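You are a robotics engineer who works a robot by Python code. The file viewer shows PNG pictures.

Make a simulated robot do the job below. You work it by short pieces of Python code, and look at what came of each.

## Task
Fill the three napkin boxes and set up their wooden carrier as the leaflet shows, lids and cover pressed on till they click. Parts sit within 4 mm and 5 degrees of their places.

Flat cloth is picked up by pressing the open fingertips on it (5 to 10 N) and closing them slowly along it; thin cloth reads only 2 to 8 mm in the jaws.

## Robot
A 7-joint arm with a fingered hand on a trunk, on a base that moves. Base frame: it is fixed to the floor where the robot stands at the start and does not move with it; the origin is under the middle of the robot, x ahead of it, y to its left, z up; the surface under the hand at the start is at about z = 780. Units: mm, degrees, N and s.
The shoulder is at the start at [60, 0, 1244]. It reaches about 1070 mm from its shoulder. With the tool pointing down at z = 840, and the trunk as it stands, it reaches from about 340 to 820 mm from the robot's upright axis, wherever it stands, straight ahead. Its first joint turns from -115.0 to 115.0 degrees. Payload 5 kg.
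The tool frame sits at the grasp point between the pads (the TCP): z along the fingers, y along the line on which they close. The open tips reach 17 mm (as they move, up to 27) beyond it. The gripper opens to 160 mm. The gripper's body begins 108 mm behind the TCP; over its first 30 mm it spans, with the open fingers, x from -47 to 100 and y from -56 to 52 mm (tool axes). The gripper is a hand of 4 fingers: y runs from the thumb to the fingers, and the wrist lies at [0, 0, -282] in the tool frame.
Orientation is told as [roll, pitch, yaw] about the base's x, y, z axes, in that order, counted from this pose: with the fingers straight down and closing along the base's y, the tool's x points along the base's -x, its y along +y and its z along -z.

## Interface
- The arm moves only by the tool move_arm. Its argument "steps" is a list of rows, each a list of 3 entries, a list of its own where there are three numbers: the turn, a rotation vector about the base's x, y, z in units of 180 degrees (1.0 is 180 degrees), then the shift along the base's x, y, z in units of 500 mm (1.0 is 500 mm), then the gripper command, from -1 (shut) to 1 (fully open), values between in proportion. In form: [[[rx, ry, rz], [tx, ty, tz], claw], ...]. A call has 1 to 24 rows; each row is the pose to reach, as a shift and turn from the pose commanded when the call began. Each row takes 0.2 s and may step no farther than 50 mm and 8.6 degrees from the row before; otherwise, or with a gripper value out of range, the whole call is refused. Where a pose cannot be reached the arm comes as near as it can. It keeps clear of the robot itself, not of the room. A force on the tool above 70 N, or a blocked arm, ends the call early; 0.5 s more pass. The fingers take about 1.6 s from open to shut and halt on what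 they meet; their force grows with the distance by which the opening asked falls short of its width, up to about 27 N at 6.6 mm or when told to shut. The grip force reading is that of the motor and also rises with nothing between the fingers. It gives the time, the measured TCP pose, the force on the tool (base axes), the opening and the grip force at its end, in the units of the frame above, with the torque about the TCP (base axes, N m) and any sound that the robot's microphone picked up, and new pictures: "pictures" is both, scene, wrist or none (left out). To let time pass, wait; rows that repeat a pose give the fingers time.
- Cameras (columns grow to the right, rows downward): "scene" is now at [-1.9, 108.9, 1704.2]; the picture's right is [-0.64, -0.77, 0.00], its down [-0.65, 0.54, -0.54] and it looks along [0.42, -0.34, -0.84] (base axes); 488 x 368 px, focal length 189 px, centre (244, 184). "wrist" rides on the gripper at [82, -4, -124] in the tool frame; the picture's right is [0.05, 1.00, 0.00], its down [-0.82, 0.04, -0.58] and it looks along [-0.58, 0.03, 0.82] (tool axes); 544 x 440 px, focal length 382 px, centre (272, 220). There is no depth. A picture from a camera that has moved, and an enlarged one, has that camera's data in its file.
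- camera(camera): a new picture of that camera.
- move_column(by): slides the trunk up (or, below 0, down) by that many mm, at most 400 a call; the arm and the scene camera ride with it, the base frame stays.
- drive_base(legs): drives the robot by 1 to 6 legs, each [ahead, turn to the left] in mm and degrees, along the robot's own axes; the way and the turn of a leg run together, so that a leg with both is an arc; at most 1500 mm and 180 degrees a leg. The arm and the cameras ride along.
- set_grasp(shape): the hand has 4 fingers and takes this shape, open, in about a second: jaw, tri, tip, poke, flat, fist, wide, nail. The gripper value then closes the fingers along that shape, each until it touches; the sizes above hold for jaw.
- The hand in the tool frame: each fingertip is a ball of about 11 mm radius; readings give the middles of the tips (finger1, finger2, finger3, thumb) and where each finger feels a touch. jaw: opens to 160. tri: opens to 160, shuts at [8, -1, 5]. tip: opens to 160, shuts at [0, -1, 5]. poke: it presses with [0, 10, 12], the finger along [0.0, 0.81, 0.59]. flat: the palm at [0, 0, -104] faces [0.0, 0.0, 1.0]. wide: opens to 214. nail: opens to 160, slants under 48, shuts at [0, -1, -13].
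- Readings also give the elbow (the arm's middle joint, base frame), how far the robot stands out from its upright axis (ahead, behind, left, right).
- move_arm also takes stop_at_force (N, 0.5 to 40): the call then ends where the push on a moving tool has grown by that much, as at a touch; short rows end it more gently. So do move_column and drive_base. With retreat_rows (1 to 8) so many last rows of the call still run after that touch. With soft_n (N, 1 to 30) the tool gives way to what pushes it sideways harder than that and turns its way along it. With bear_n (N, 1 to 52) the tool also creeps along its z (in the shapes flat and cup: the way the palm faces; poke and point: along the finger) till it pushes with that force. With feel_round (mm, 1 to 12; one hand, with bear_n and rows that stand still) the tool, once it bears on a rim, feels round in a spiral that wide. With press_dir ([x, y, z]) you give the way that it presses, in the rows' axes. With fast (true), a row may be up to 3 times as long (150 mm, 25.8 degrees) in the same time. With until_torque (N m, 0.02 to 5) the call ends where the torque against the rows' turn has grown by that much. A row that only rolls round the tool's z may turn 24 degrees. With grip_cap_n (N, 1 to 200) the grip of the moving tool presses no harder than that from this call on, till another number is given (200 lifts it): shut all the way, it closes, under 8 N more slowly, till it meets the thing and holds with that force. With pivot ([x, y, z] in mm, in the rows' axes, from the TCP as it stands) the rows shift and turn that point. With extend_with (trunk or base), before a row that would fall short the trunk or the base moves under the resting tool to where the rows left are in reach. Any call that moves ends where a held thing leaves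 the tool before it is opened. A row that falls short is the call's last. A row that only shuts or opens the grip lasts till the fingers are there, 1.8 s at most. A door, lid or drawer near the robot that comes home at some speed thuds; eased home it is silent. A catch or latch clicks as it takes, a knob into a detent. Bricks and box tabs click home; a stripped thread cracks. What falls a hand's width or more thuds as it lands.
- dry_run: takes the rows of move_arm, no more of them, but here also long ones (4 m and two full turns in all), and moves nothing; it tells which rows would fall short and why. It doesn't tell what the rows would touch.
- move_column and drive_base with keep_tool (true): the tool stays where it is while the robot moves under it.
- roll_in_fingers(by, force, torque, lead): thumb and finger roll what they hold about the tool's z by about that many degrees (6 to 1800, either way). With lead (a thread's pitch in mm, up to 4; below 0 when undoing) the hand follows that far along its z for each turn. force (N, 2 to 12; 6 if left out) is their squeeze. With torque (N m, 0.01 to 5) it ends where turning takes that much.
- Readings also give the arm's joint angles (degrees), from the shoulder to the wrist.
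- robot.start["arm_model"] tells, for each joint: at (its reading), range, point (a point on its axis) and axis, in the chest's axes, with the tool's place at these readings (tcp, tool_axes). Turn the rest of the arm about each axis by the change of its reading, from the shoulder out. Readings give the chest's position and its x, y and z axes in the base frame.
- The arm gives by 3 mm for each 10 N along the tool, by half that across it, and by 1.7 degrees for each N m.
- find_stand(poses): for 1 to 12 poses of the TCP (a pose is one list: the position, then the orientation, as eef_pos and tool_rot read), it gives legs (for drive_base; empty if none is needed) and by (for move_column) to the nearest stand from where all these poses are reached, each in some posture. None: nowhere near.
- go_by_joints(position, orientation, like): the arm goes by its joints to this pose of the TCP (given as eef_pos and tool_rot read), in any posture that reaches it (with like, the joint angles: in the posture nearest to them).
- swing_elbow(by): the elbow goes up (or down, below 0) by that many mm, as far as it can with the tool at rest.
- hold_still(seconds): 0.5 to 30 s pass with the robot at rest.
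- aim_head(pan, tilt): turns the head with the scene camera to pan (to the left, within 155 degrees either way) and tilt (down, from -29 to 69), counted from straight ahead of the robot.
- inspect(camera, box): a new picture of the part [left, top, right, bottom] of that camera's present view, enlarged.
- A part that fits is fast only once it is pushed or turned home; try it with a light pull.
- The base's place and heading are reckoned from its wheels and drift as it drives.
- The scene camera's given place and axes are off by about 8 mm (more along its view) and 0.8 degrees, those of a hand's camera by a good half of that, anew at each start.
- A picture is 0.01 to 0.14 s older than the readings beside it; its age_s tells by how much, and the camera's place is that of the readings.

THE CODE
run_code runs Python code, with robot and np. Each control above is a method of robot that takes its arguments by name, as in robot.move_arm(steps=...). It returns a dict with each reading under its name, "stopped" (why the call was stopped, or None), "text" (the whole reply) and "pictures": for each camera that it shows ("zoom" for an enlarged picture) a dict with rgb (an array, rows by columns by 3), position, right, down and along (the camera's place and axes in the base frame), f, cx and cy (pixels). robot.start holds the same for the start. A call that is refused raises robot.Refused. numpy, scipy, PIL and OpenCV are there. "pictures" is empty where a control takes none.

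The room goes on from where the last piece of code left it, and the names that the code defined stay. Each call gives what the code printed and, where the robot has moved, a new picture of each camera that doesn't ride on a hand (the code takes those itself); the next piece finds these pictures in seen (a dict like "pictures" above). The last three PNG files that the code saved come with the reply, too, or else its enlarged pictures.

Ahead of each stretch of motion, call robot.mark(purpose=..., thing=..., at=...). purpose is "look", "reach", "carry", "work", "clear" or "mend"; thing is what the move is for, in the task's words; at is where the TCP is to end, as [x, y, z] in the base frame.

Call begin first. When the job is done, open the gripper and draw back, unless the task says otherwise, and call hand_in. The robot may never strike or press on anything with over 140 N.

Request:
begin()

```text
The code runs in /workdir/runs/start0.
t: 0.0
eef_pos: [642.2, 167.6, 1116.2]
tool_rot: [0.0, 0.0, 0.1]
ft_force: [-0.5, -0.4, -0.2]
moment: [0.0, 0.02, 0.01]
grip_width: 160.1
gripper_force: 0.2
shape: jaw
fingertips: [[30.4, 90.7, 6.8], [0.4, 89.7, 7.6], [-29.0, 90.5, 7.1], [0.0, -92.5, 3.7]]
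joint angles: [12.6, 39.5, 42.9, 85.5, -50.4, 78.2, -76.9]
elbow: [328.9, -32.8, 1526.3]
trunk travel left (down, up): [-853.0, 137.0]
robot x, y, heading: [-0.7, 2.6, 0.1]
stands out: [698.0, 302.0, 345.0, 345.0]
chest position: [0.1, -0.5, 1243.6]
chest axes: [[1.0, 0.0, -0.0001], [0.0, 1.0, -0.0001], [0.0001, 0.0001, 1.0]]
head pan, tilt: [-39.5, 57.4]
at 0 s; pictures: scene
```

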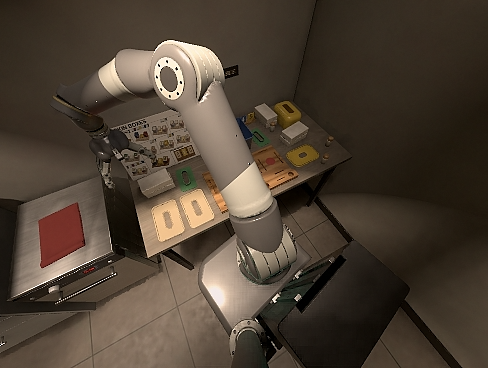

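```python
from PIL import Image
import json
print(robot.start.keys())
print(robot.start['arm_model'])
print({k:(v if k!='rgb' else v.shape) for k,v in robot.start['pictures']['scene'].items()})
def save(p,name,scale=1):
    im=Image.fromarray(np.asarray(p['rgb']).astype(np.uint8))
    if scale!=1: im=im.resize((int(im.width*scale),int(im.height*scale)),Image.LANCZOS)
    im.save(name)
r=robot.inspect(camera='scene',box=[100,100,220,200])
print(r['text'])
save(r['pictures']['zoom'],'a.png')
r=robot.inspect(camera='scene',box=[220,85,360,200])
save(r['pictures']['zoom'],'b.png')
r=robot.camera(camera='wrist')
save(r['pictures']['wrist'],'c.png')
print(r['text'])
```

```text
dict_keys(['stopped', 'text', 't', 'eef_pos', 'tool_rot', 'ft_force', 'moment', 'grip_width', 'gripper_force', 'shape', 'fingertips', 'joint angles', 'elbow', 'trunk travel left (down, up)', 'robot x, y, heading', 'stands out', 'chest position', 'chest axes', 'head pan, tilt', 'pictures', 'arm_model'])
{'at': [12.61, 39.52, 42.89, 85.46, -50.36, 78.19, -76.86], 'range': [[-112.0, 112.0], [-18.0, 155.0], [-147.0, 147.0], [2.0, 147.0], [-164.0, 164.0], [-164.0, 164.0], [-172.0, 172.0]], 'point': [[59.9, -0.1, -99.9], [59.9, -0.1, 0.1], [132.0, -16.3, 89.6], [327.8, -32.5, 280.1], [444.1, 26.7, 261.2], [643.8, 167.9, 153.3], [643.8, 167.9, 83.3]], 'axis': [[0.0001, 0.0001, -1.0], [0.2184, 0.9759, 0.0001], [0.621, -0.1391, 0.7714], [-0.3524, 0.8296, 0.4332], [0.7471, 0.5281, -0.4036], [-0.1968, 0.8434, -0.5], [0.0, 0.0002, -1.0]], 'slides': [False, False, False, False, False, False, False], 'tcp': [643.8, 168.0, -128.4], 'tool_axes': [[-1.0, 0.0001, 0.0], [0.0001, 1.0, 0.0002], [0.0, 0.0002, -1.0]]}
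{'position': array([  -1.9,  108.9, 1704.2]), 'right': array([-6.364e-01, -7.713e-01,  1.000e-04]), 'down': array([-0.65  ,  0.5362, -0.5385]), 'along': array([ 0.4153, -0.3428, -0.8426]), 'f': 188.7, 'cx': 244.0, 'cy': 184.0, 'age_s': 0.047, 'rgb': (368, 488, 3)}
3.68 times; it has an f, cx and cy of its own
taken
at 0 s; pictures: a.png, b.png, c.png
```

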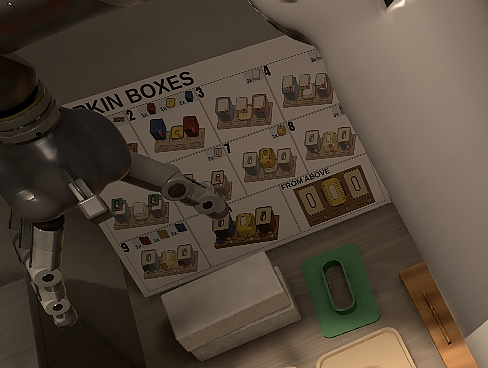

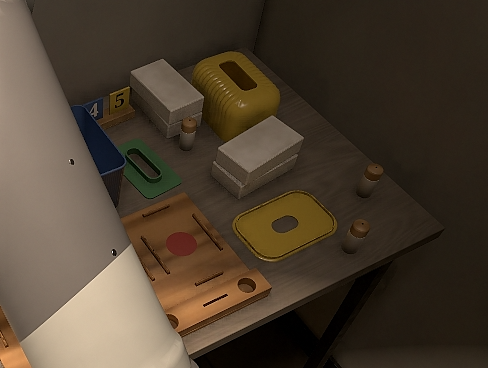

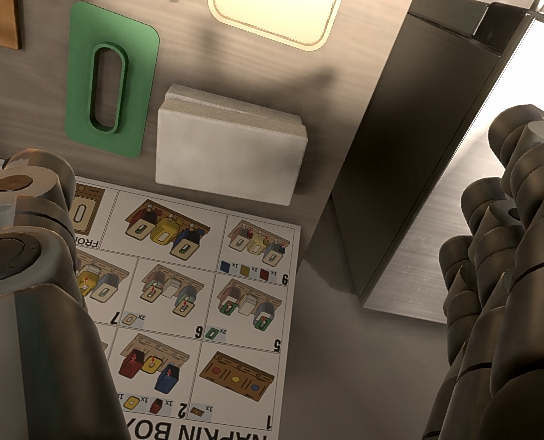

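```python
r=robot.inspect(camera='wrist',box=[190,210,310,300])
p=r['pictures']['zoom']; print(p['rgb'].shape, {k:v for k,v in p.items() if k!='rgb'})
def sv(p,name,scale=1,rot=0,gam=1.0):
    a=np.asarray(p['rgb']).astype(float)/255
    a=a**gam
    im=Image.fromarray((a*255).astype(np.uint8))
    if scale!=1: im=im.resize((int(im.width*scale),int(im.height*scale)),Image.LANCZOS)
    if rot: im=im.rotate(rot,expand=True)
    im.save(name)
sv(p,'a.png',2,180,0.7)
r=robot.inspect(camera='wrist',box=[70,175,230,300]);sv(r['pictures']['zoom'],'b.png',2,180,0.7)
r=robot.inspect(camera='wrist',box=[100,270,310,440]);sv(r['pictures']['zoom'],'c.png',2,180,0.7)
```

```text
(440, 544, 3) {'position': array([ 563.1,  163.5, 1238.7]), 'right': array([-0.052 ,  0.9987, -0.0014]), 'down': array([0.8154, 0.0434, 0.5772]), 'along': array([ 0.5766,  0.0289, -0.8166]), 'f': 1733.1, 'cx': 371.7, 'cy': 61.3, 'age_s': 0.033}
at 0 s; pictures: a.png, b.png, c.png
```

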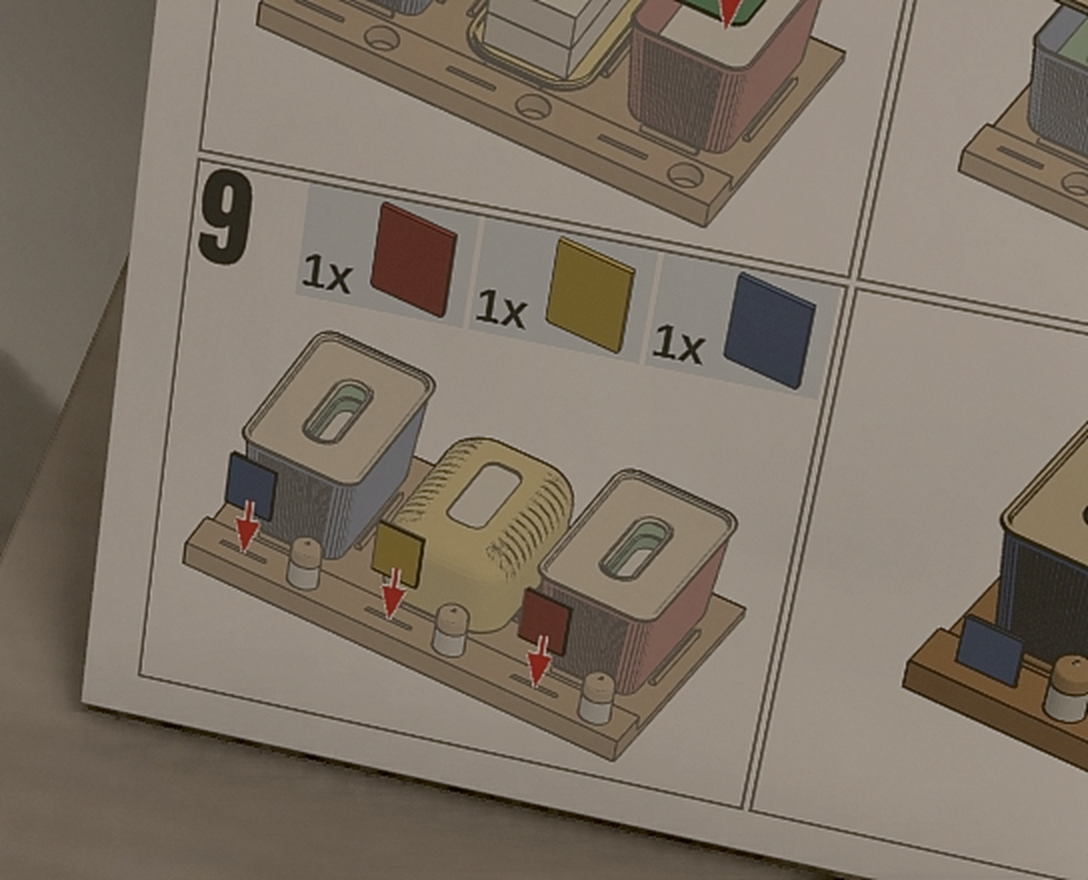

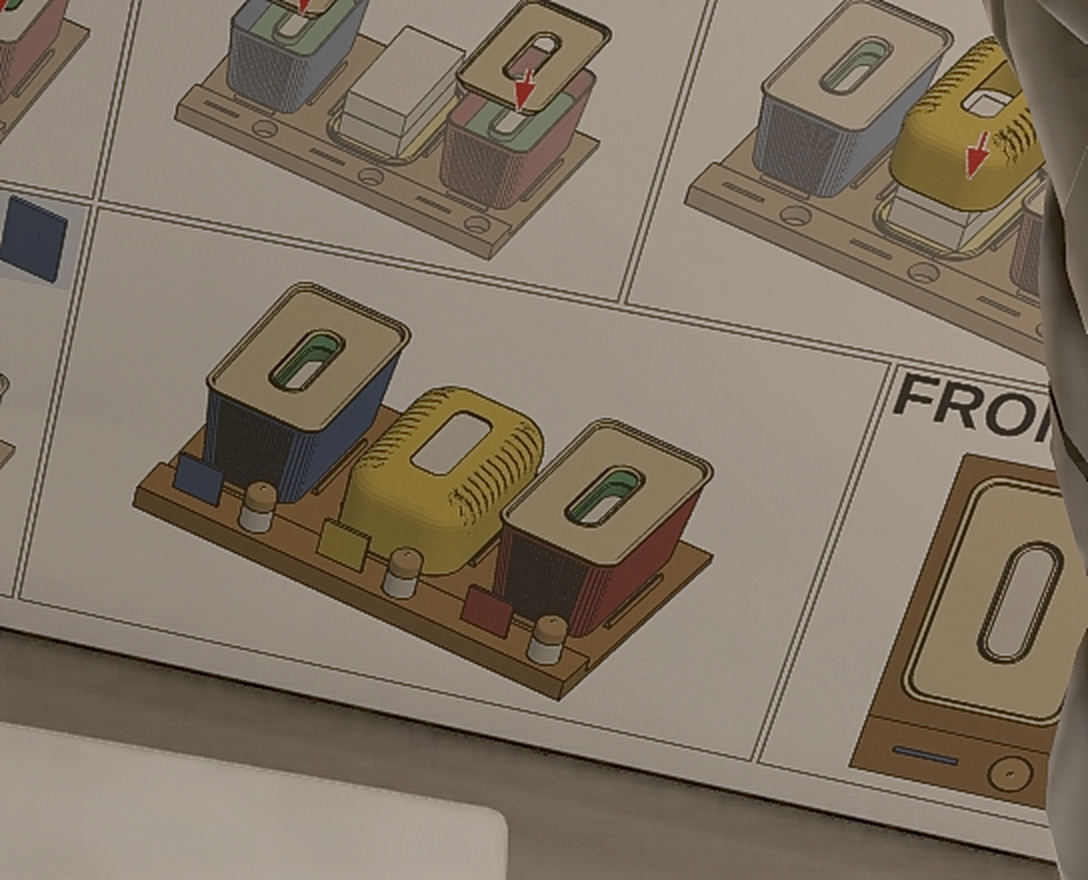

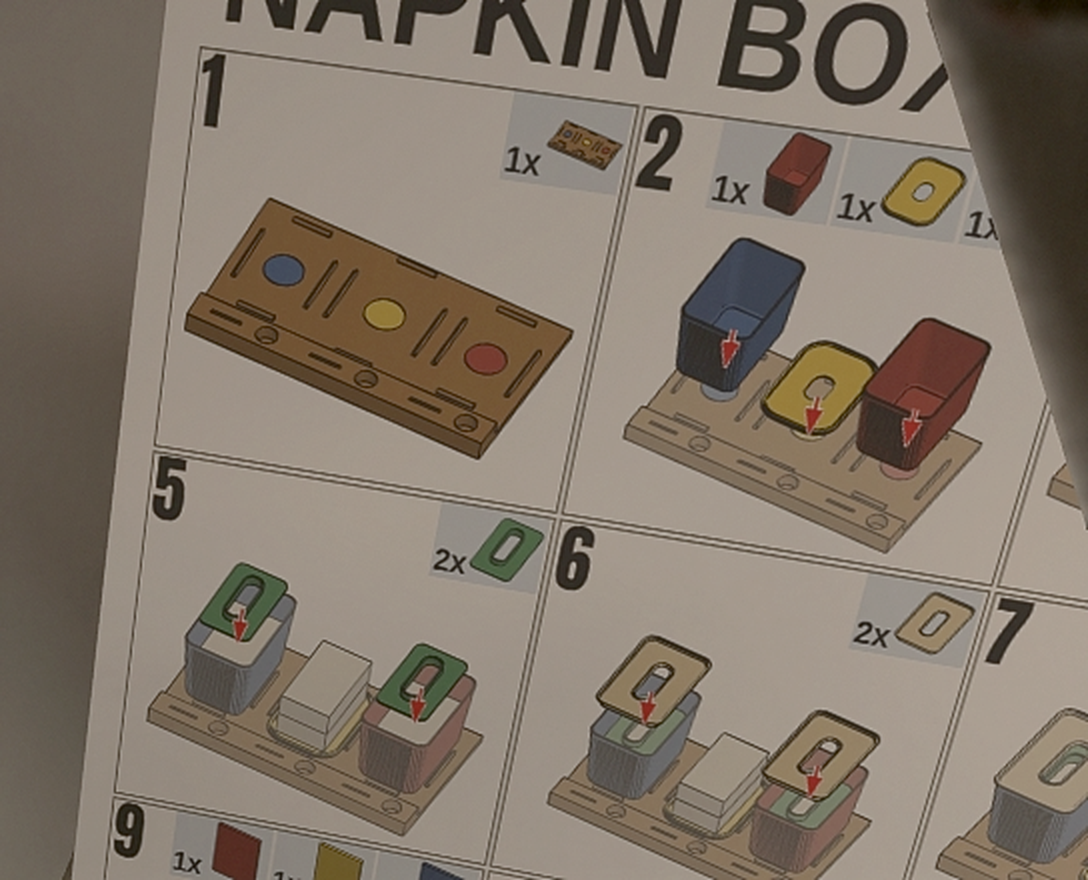

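```python
r=robot.inspect(camera='scene',box=[140,108,200,154]);sv(r['pictures']['zoom'],'a.png',2.4,0,0.7)
print(r['text'])
r=robot.inspect(camera='scene',box=[145,130,205,175]);sv(r['pictures']['zoom'],'b.png',2.4,0,0.7)
r=robot.inspect(camera='scene',box=[130,155,250,250]);sv(r['pictures']['zoom'],'c.png',2.4,0,0.7)
```

```text
8.00 times; it has an f, cx and cy of its own
at 0 s; pictures: a.png, b.png, c.png
```

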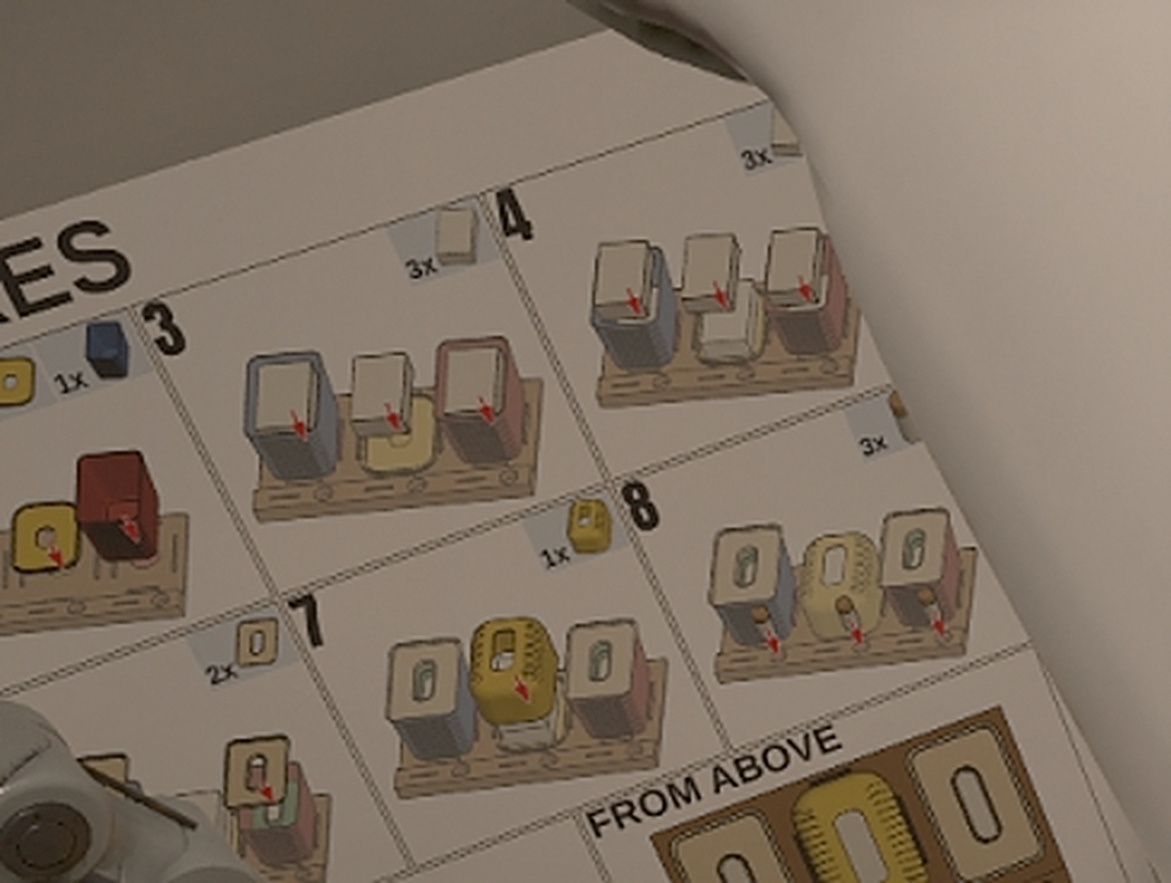

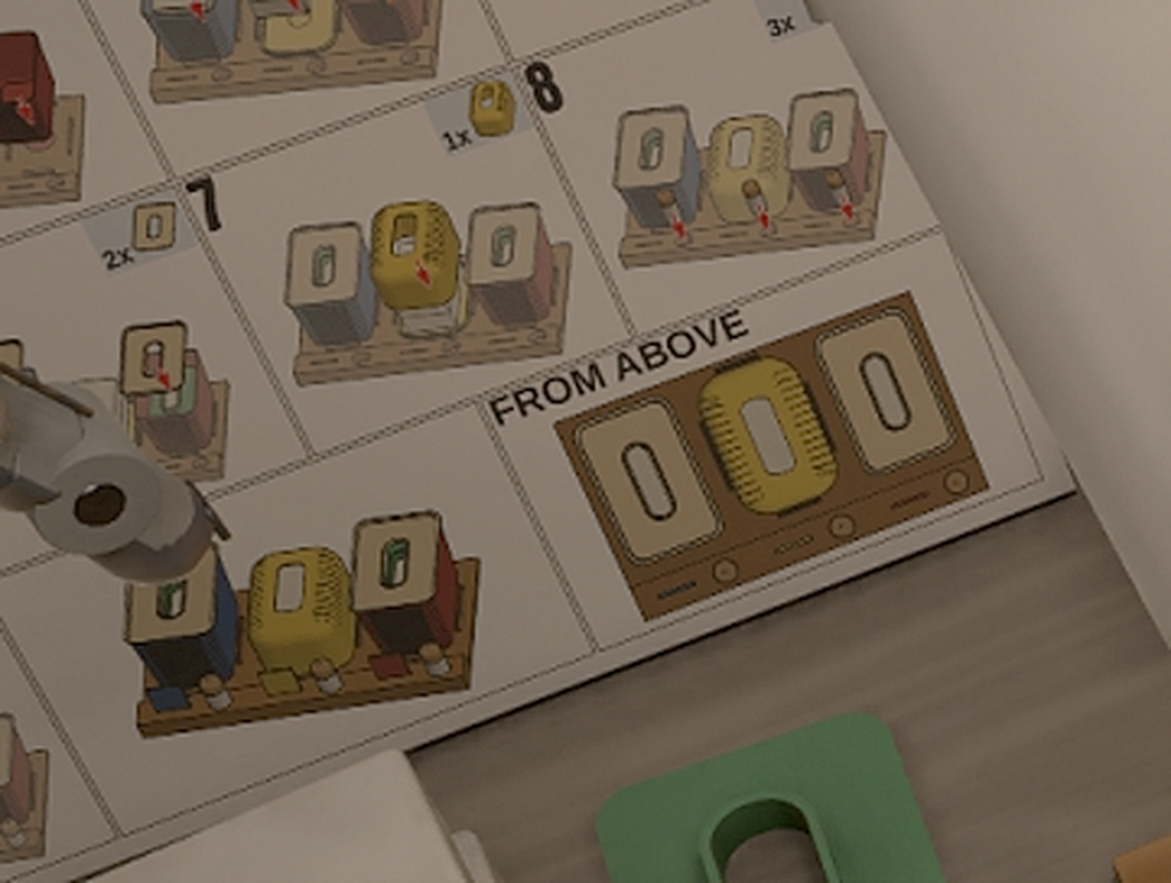

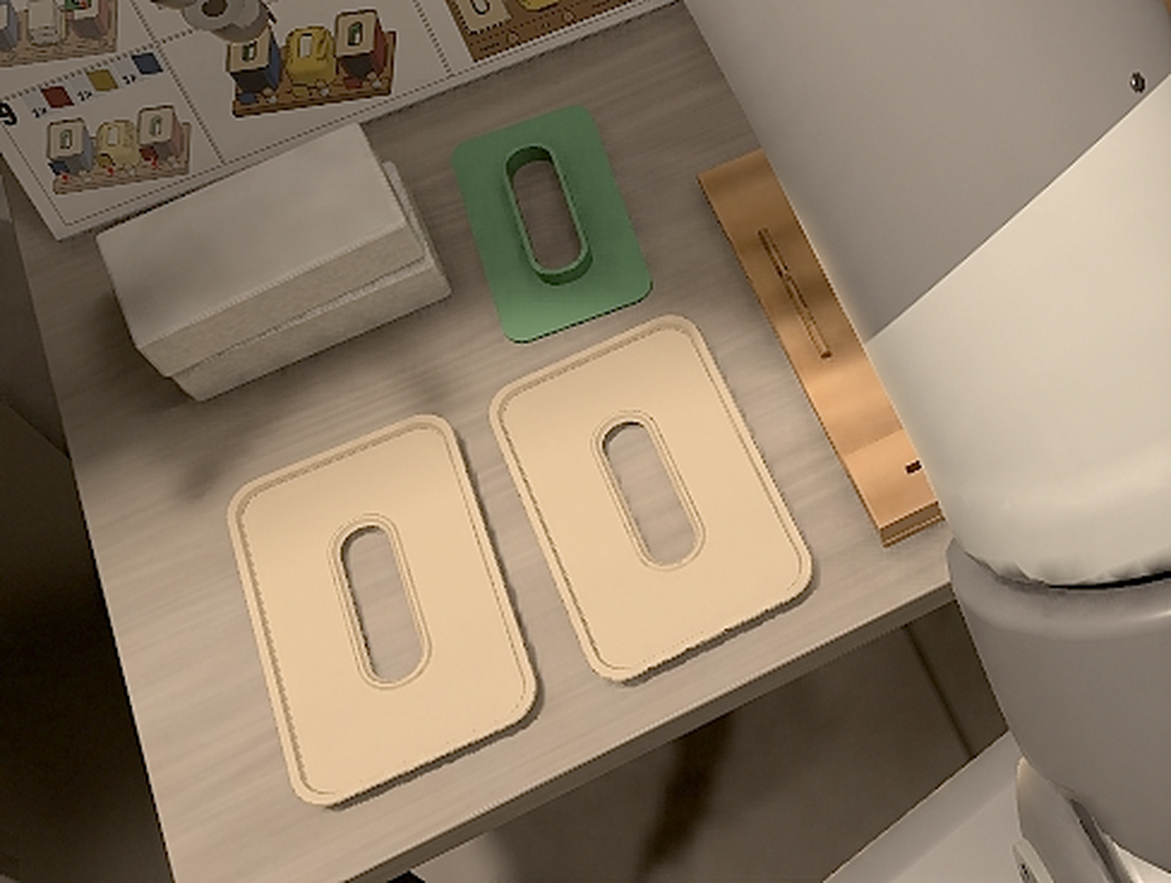

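```python
import cv2
from PIL import ImageDraw
def proj(p,P):
    P=np.asarray(P,float); d=P-p['position']
    z=d@p['along']
    return np.stack([p['cx']+p['f']*(d@p['right'])/z, p['cy']+p['f']*(d@p['down'])/z],-1)
def ray(p,u,v):
    d=p['along']+p['right']*(u-p['cx'])/p['f']+p['down']*(v-p['cy'])/p['f']
    return d/np.linalg.norm(d)
def back(p,u,v,z):
    d=ray(p,u,v); t=(z-p['position'][2])/d[2]
    return p['position']+t*d
def ortho(ps,xr,yr,z,s=1.0,name=None,grid=50,gam=0.7,marks=None):
    # picture: up=+x, left=+y
    if isinstance(ps,dict): ps=[ps]
    H=int((xr[1]-xr[0])*s); W=int((yr[1]-yr[0])*s)
    X=xr[1]-(np.arange(H)+.5)/s; Y=yr[1]-(np.arange(W)+.5)/s
    XX,YY=np.meshgrid(X,Y,indexing='ij')
    P=np.stack([XX,YY,np.full_like(XX,z)],-1)
    out=np.zeros((H,W,3),np.uint8)
    for p in ps:
        uv=proj(p,P).astype(np.float32)-0.5
        rgb=np.asarray(p['rgb']).astype(np.uint8)
        im=cv2.remap(rgb,uv[...,0],uv[...,1],cv2.INTER_CUBIC)
        m=(uv[...,0]>=0)&(uv[...,0]<=rgb.shape[1]-1)&(uv[...,1]>=0)&(uv[...,1]<=rgb.shape[0]-1)&(((P-p['position'])@p['along'])>0)
        out[m]=im[m]
    raw=out.copy()
    if name:
        out=((out/255.)**gam*255).astype(np.uint8)
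        im=Image.fromarray(out); d=ImageDraw.Draw(im,'RGBA')
        if grid:
            for x in range(int(np.ceil(xr[0]/grid)*grid),int(xr[1])+1,grid):
                v=(xr[1]-x)*s; d.line([(0,v),(W,v)],fill=(0,255,255,70)); d.text((2,v),str(x),fill=(255,255,0,255))
            for y in range(int(np.ceil(yr[0]/grid)*grid),int(yr[1])+1,grid):
                u=(yr[1]-y)*s; d.line([(u,0),(u,H)],fill=(0,255,255,70)); d.text((u+2,2),str(y),fill=(255,255,0,255))
        for mk in (marks or []):
            pts=[((yr[1]-q[1])*s,(xr[1]-q[0])*s) for q in mk]
            if len(pts)==1:
                u,v=pts[0]; d.line([(u-5,v),(u+5,v)],fill=(255,0,255,255)); d.line([(u,v-5),(u,v+5)],fill=(255,0,255,255))
            else: d.line(pts,fill=(255,0,255,200))
        im.save(name)
    return raw
def tiles(cam,box,n,m):
    l,t,r_,b=box; out=[]
    for i in range(n):
        for j in range(m):
            bb=[l+(r_-l)*i/n-1,t+(b-t)*j/m-1,l+(r_-l)*(i+1)/n+1,t+(b-t)*(j+1)/m+1]
            out.append(robot.inspect(camera=cam,box=[int(round(x)) for x in bb])['pictures']['zoom'])
    return out
T0=tiles('scene',[120,85,360,265],3,3)
ortho(T0,(250,1000),(-950,350),780,1.1,'a.png')
W0=robot.camera(camera='wrist')['pictures']['wrist']
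ortho(W0,(400,1000),(-150,350),780,1.6,'b.png')
```

```text
at 0 s; pictures: a.png, b.png
```

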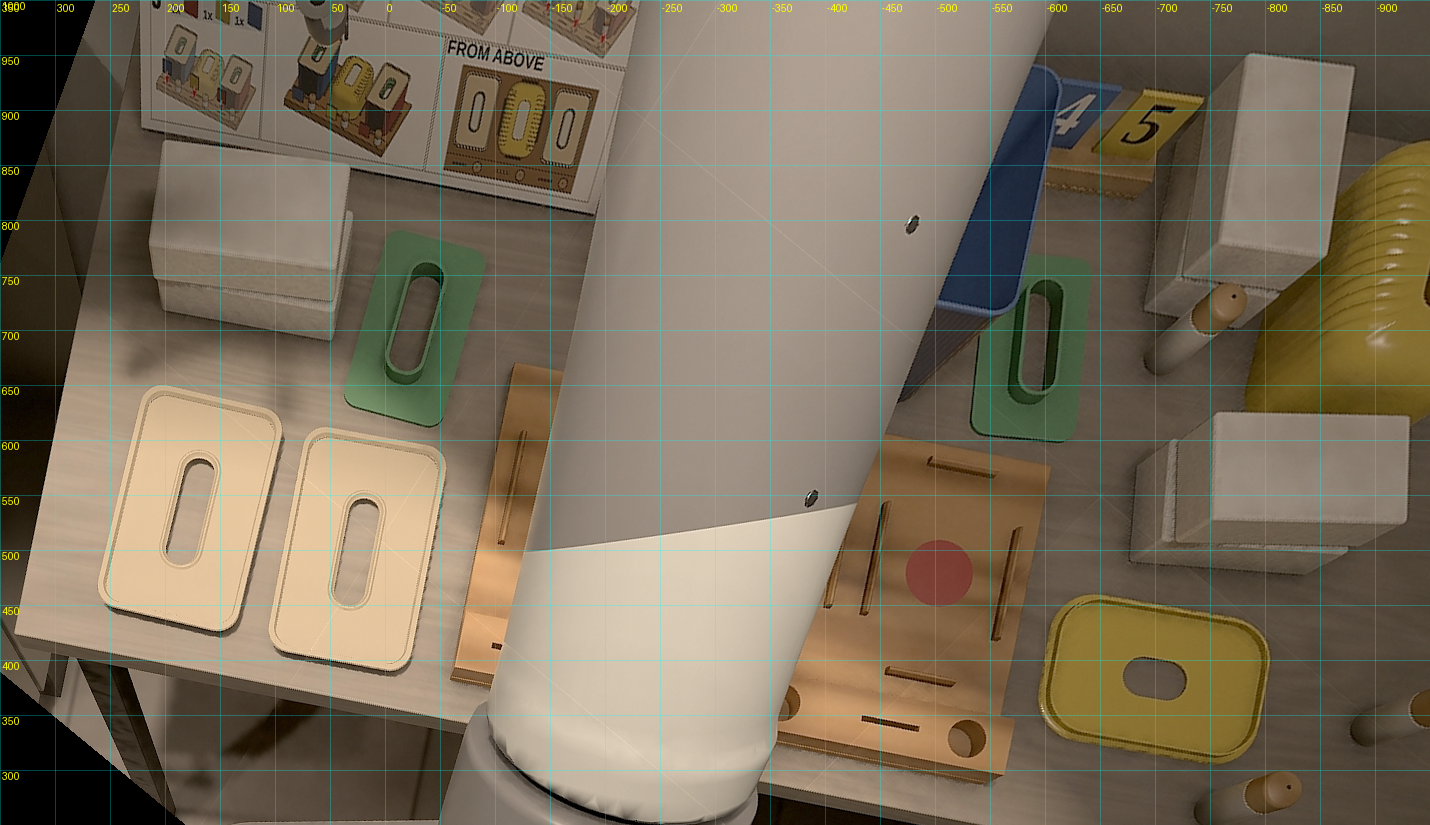

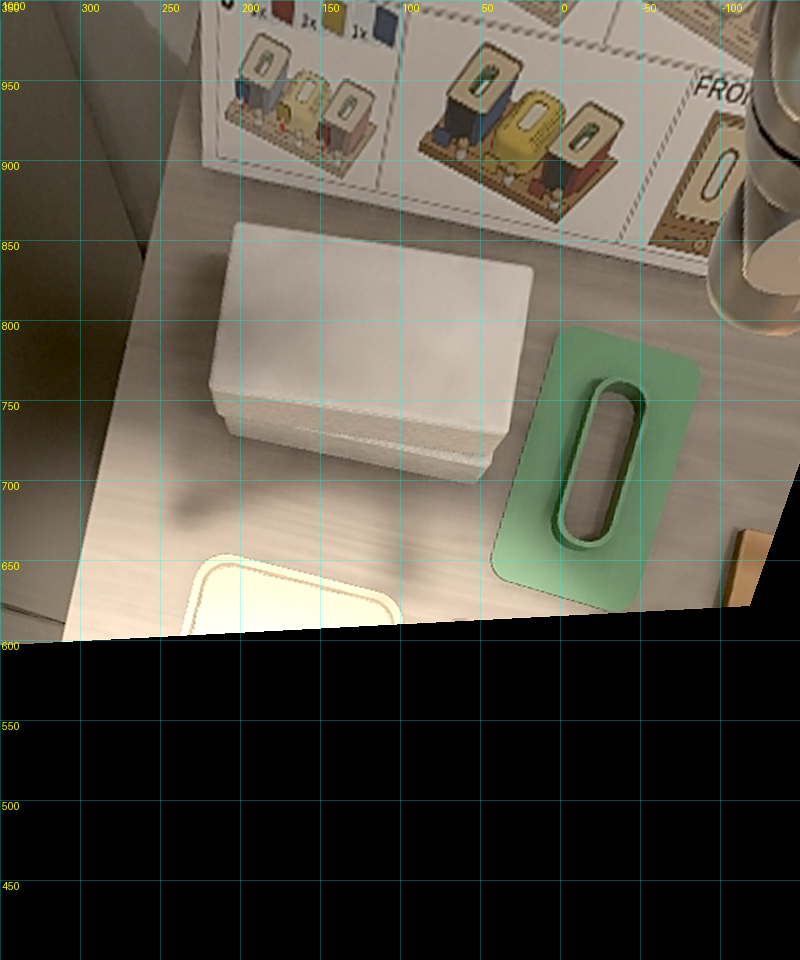

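```python
S0=robot.start['pictures']['scene']
ortho(S0,(-900,1200),(-1500,800),0,0.5,'a.png',grid=200,gam=0.55)
ortho(T0,(100,1000),(-1200,-400),780,1.3,'b.png')
r=robot.inspect(camera='scene',box=[140,170,420,368]);sv(r['pictures']['zoom'],'c.png',2.2,0,0.6)
cur=np.array(robot.start['eef_pos'])
for P in [(300,0,830),(270,0,830),(240,0,830),(300,150,830),(300,-150,830),(830,0,830),(845,0,830),(700,-450,830),(720,-450,830),(600,560,830)]:
    d=(np.array(P)-cur)/500
    try:
        r=robot.dry_run(steps=[[[0,0,0],d.tolist(),1]])
        print(P,r['text'])
    except robot.Refused as e: print(P,'refused',e)
```

```text
(300, 0, 830) would fall short: row 1 (row 1: joint 4 at its end (1 is at the shoulder); short by 49.0 mm and 0.0 degrees; the last pose is in reach with the trunk moved by 50.0 mm; with extend_with the robot looks for a place from which the rows are in reach)
fingertips at the last pose, as now bent (base frame): [[272.0, 90.0, 822.0], [302.0, 90.0, 822.0], [332.0, 90.0, 822.0], [302.0, -92.0, 825.0]]
(270, 0, 830) would fall short: row 1 (row 1: joint 4 at its end (1 is at the shoulder); short by 99.0 mm and 0.0 degrees; the last pose is in reach with the trunk moved by 100.0 mm; with extend_with the robot looks for a place from which the rows are in reach)
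fingertips at the last pose, as now bent (base frame): [[242.0, 90.0, 822.0], [272.0, 90.0, 822.0], [302.0, 90.0, 822.0], [272.0, -92.0, 825.0]]
(240, 0, 830) would fall short: row 1 (row 1: joint 4 at its end (1 is at the shoulder); short by 139.0 mm and 0.0 degrees; the last pose is in reach with the trunk moved by -400.0 mm; with extend_with the robot looks for a place from which the rows are in reach)
fingertips at the last pose, as now bent (base frame): [[212.0, 90.0, 822.0], [242.0, 90.0, 822.0], [272.0, 90.0, 822.0], [242.0, -92.0, 825.0]]
(300, 150, 830) every row is in reach
fingertips at the last pose, as now bent (base frame): [[272.0, 240.0, 822.0], [302.0, 240.0, 822.0], [332.0, 240.0, 822.0], [302.0, 58.0, 825.0]]
(300, -150, 830) every row is in reach
fingertips at the last pose, as now bent (base frame): [[272.0, -60.0, 822.0], [302.0, -60.0, 822.0], [332.0, -60.0, 822.0], [302.0, -242.0, 825.0]]
(830, 0, 830) every row is in reach
fingertips at the last pose, as now bent (base frame): [[802.0, 90.0, 822.0], [832.0, 90.0, 822.0], [862.0, 90.0, 822.0], [832.0, -92.0, 825.0]]
(845, 0, 830) would fall short: row 1 (row 1: the arm is stretched; short by 21.0 mm and 0.0 degrees; no clear posture reaches the last pose from here; it does with the base 100.0 mm ahead and 0.0 to the left; it does with the tool turned by [0.0, -15.0, 0.0] degrees about the base axes; with extend_with the robot looks for a place from which the rows are in reach)
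fingertips at the last pose, as now bent (base frame): [[817.0, 90.0, 822.0], [847.0, 90.0, 822.0], [877.0, 90.0, 822.0], [847.0, -92.0, 825.0]]
(700, -450, 830) would fall short: row 1 (row 1: the arm is stretched; short by 16.0 mm and 0.0 degrees; the last pose is in reach with the trunk moved by -100.0 mm; with extend_with the robot looks for a place from which the rows are in reach)
fingertips at the last pose, as now bent (base frame): [[672.0, -360.0, 822.0], [702.0, -360.0, 822.0], [732.0, -360.0, 822.0], [702.0, -542.0, 825.0]]
(720, -450, 830) would fall short: row 1 (row 1: the arm is stretched; short by 40.0 mm and 0.0 degrees; no clear posture reaches the last pose from here; it does with the base 100.0 mm ahead and 0.0 to the left and the trunk moved by -150.0; it does with the tool turned by [0.0, -30.0, 0.0] degrees about the base axes; with extend_with the robot looks for a place from which the rows are in reach)
fingertips at the last pose, as now bent (base frame): [[692.0, -360.0, 822.0], [722.0, -360.0, 822.0], [752.0, -360.0, 822.0], [722.0, -542.0, 825.0]]
(600, 560, 830) would fall short: row 1 (row 1: the arm is stretched; short by 10.0 mm and 0.0 degrees; the last pose is in reach with the trunk moved by -50.0 mm; with extend_with the robot looks for a place from which the rows are in reach)
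fingertips at the last pose, as now bent (base frame): [[572.0, 650.0, 822.0], [602.0, 650.0, 822.0], [632.0, 650.0, 822.0], [602.0, 468.0, 825.0]]
at 0 s; pictures: scene, a.png, b.png, c.png
```

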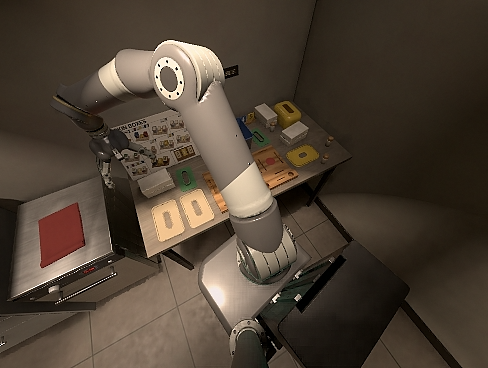

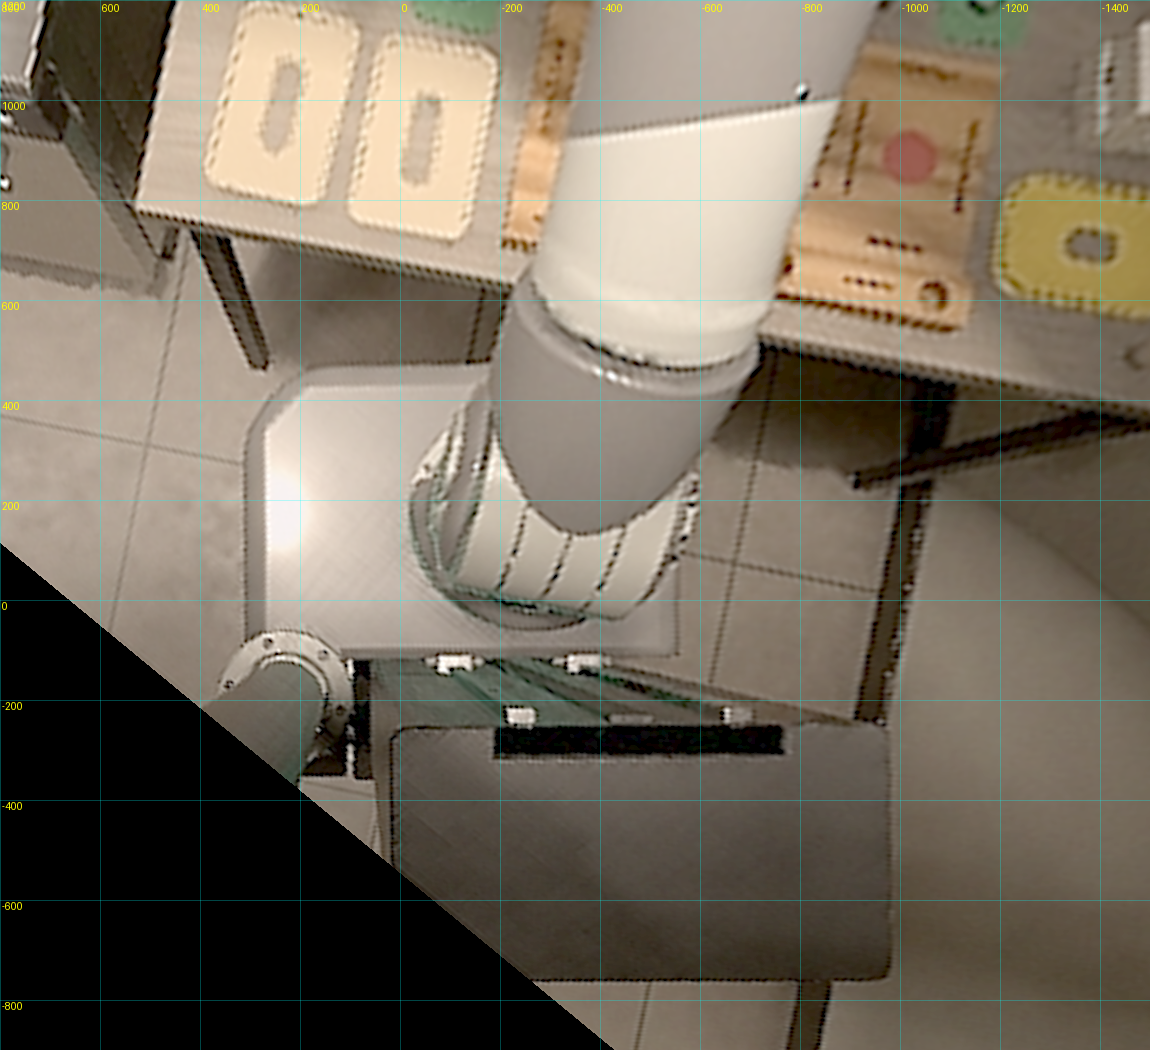

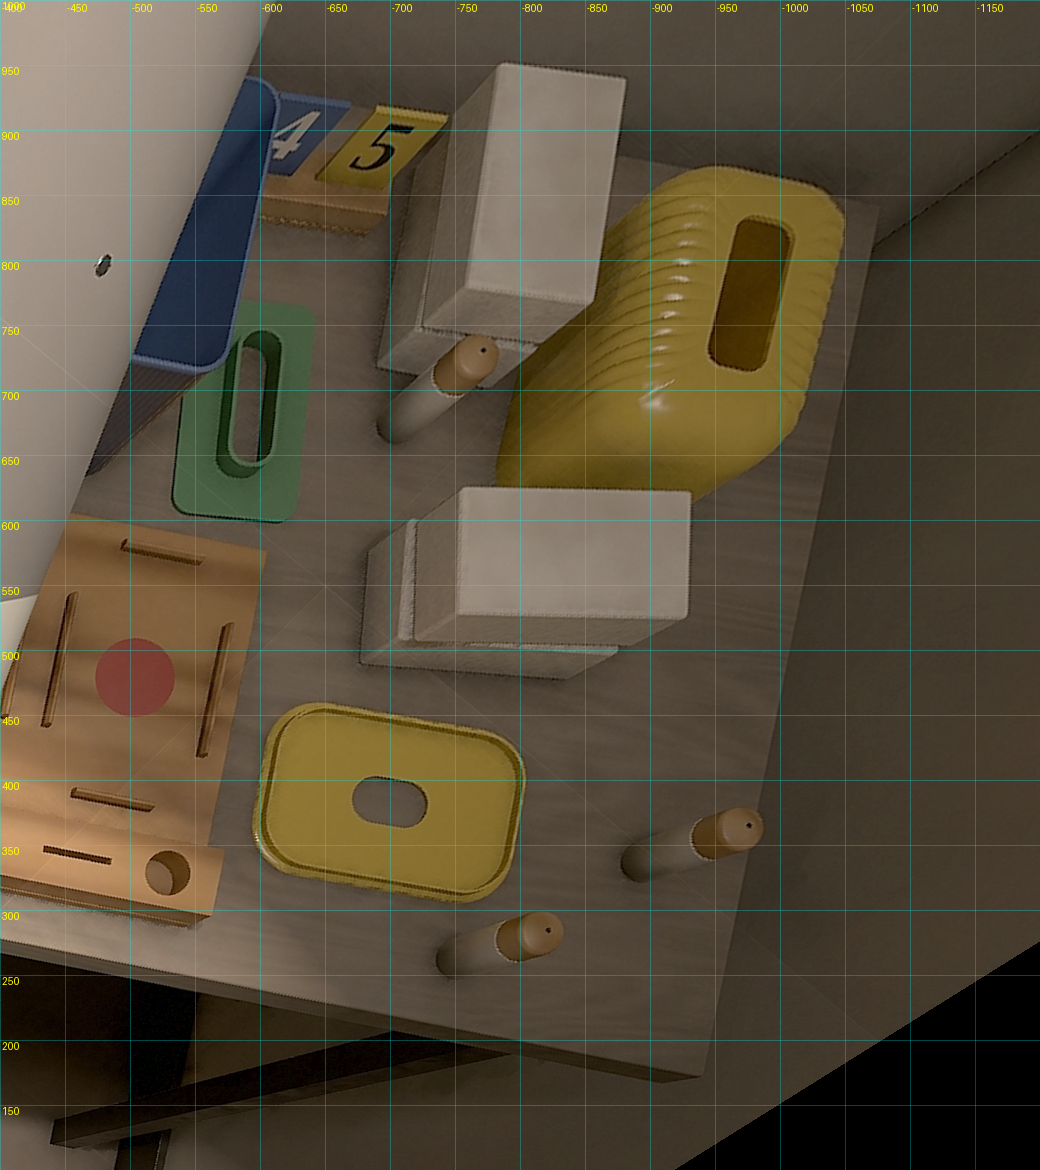

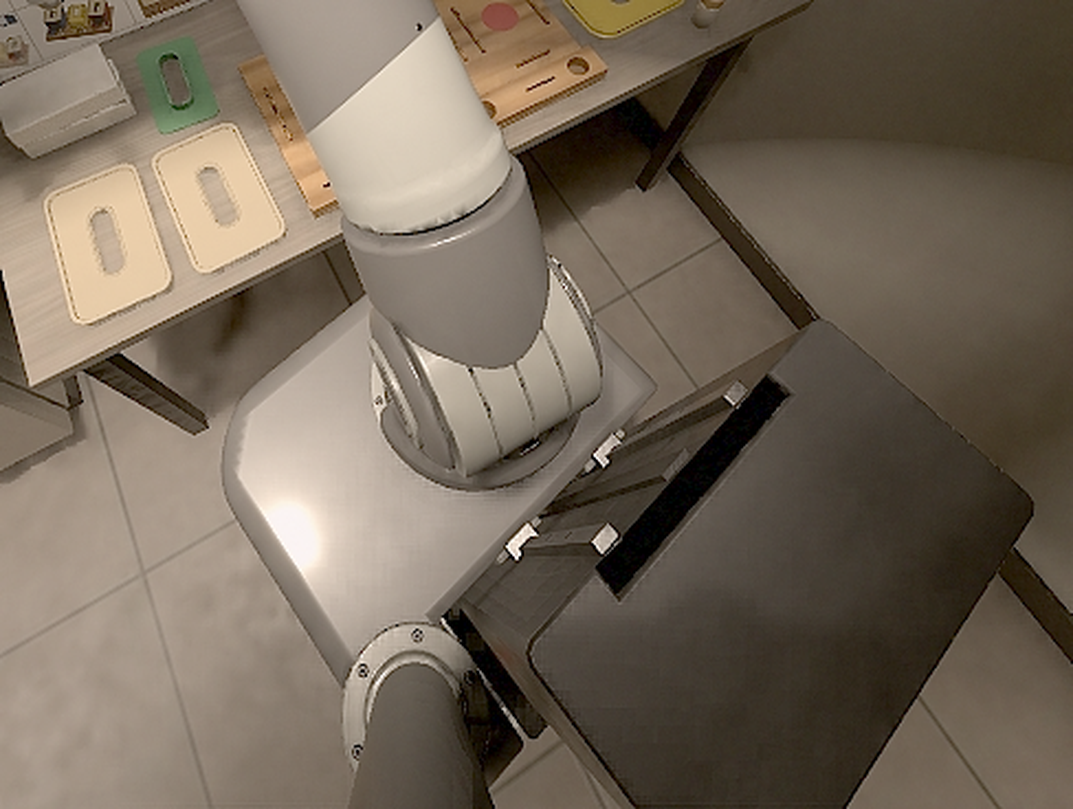

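```python
robot.mark(purpose='look',thing='table and carrier',at=[642,168,1116])
r=robot.aim_head(pan=-8,tilt=64)
print(r['text'])
S1=r['pictures']['scene']; print({k:v for k,v in S1.items() if k!='rgb'})
sv(S1,'a.png',2.4,0,0.7)
ortho(S1,(-900,1200),(-1500,800),0,0.5,'b.png',grid=200,gam=0.55)
```

```text
t: 1.4
eef_pos: [642.2, 167.6, 1116.2]
tool_rot: [0.0, 0.0, 0.1]
ft_force: [0.1, -0.9, 0.3]
moment: [-0.02, -0.02, 0.0]
grip_width: 160.1
gripper_force: 0.1
shape: jaw
fingertips: [[30.4, 90.7, 6.8], [0.4, 89.7, 7.6], [-29.0, 90.5, 7.1], [0.0, -92.5, 3.7]]
joint angles: [12.6, 39.5, 42.9, 85.5, -50.4, 78.2, -76.9]
elbow: [328.9, -32.8, 1526.3]
trunk travel left (down, up): [-853.0, 137.0]
robot x, y, heading: [-0.7, 2.6, 0.1]
stands out: [698.0, 302.0, 345.0, 345.0]
chest position: [0.1, -0.5, 1243.6]
chest axes: [[1.0, 0.0, -0.0001], [0.0, 1.0, -0.0001], [0.0001, 0.0001, 1.0]]
head pan, tilt: [-8.0, 63.9]
{'position': array([   6.1,  147.5, 1696.1]), 'right': array([-1.385e-01, -9.904e-01,  1.000e-04]), 'down': array([-0.8897,  0.1244, -0.4393]), 'along': array([ 0.4351, -0.0609, -0.8983]), 'f': 188.7, 'cx': 244.0, 'cy': 184.0, 'age_s': 0.045}
at 1 s; pictures: scene, a.png, b.png
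```

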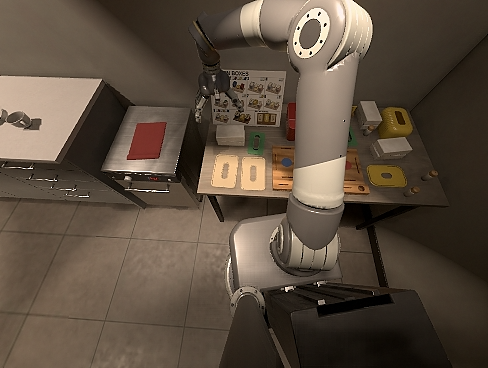

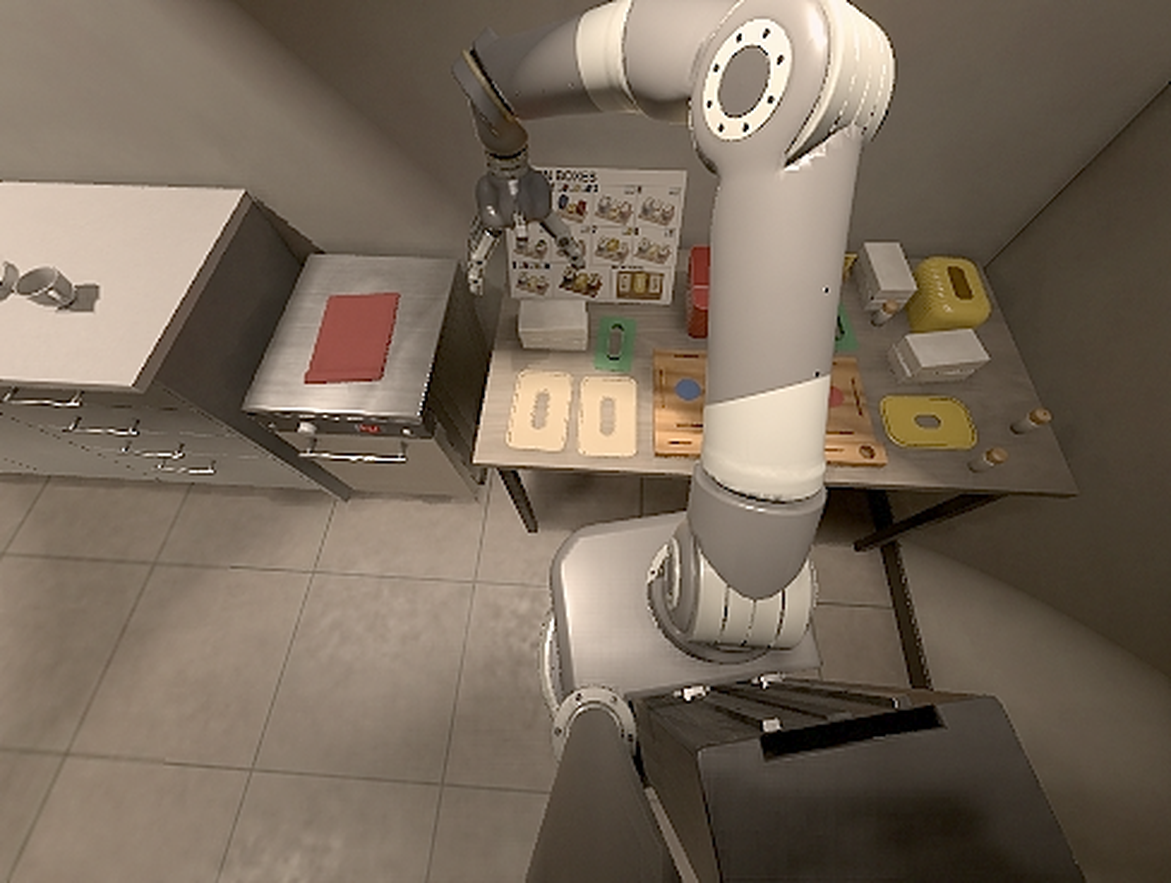

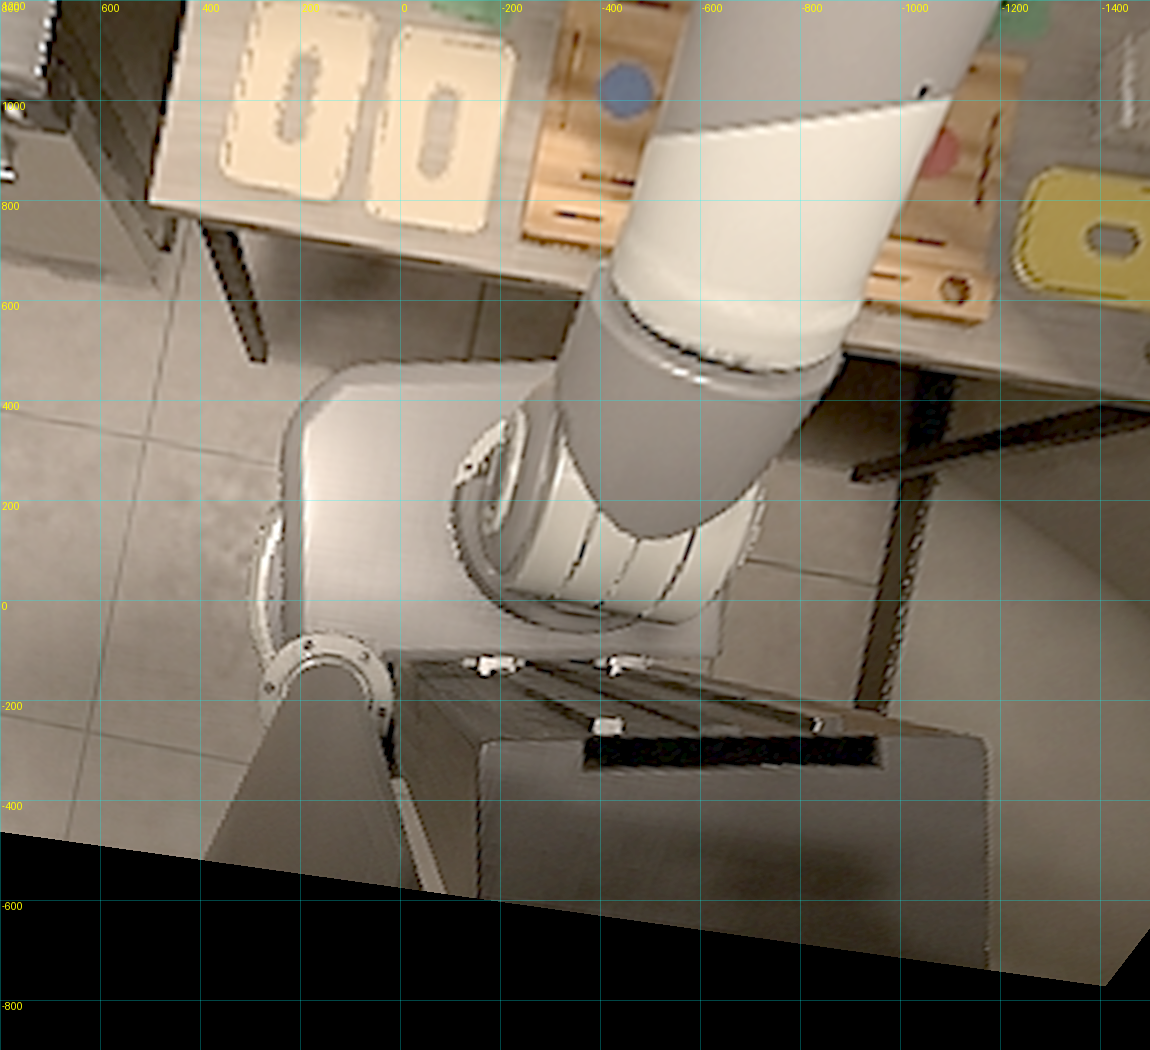

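```python
T1=tiles('scene',[190,90,460,215],5,3)
ortho(T1,(150,1000),(-1050,350),780,1.1,'a.png')
r=robot.inspect(camera='scene',box=[250,95,320,160]);sv(r['pictures']['zoom'],'b.png',2.2,0,0.7)
r=robot.inspect(camera='scene',box=[340,92,425,160]);sv(r['pictures']['zoom'],'c.png',2.2,0,0.6)
WT0=tiles('wrist',[0,0,400,240],4,3)
```

```text
Traceback (most recent call last):
  File "code7", line 6, in <module>
    WT0=tiles('wrist',[0,0,400,240],4,3)
  File "code4", line 49, in tiles
    out.append(robot.inspect(camera=cam,box=[int(round(x)) for x in bb])['pictures']['zoom'])
               ~~~~~~~~~~~~~^^^^^^^^^^^^^^^^^^^^^^^^^^^^^^^^^^^^^^^^^^^^
Refused: -1 is not a number from 0 to 544
at 1 s; pictures: a.png, b.png, c.png
```

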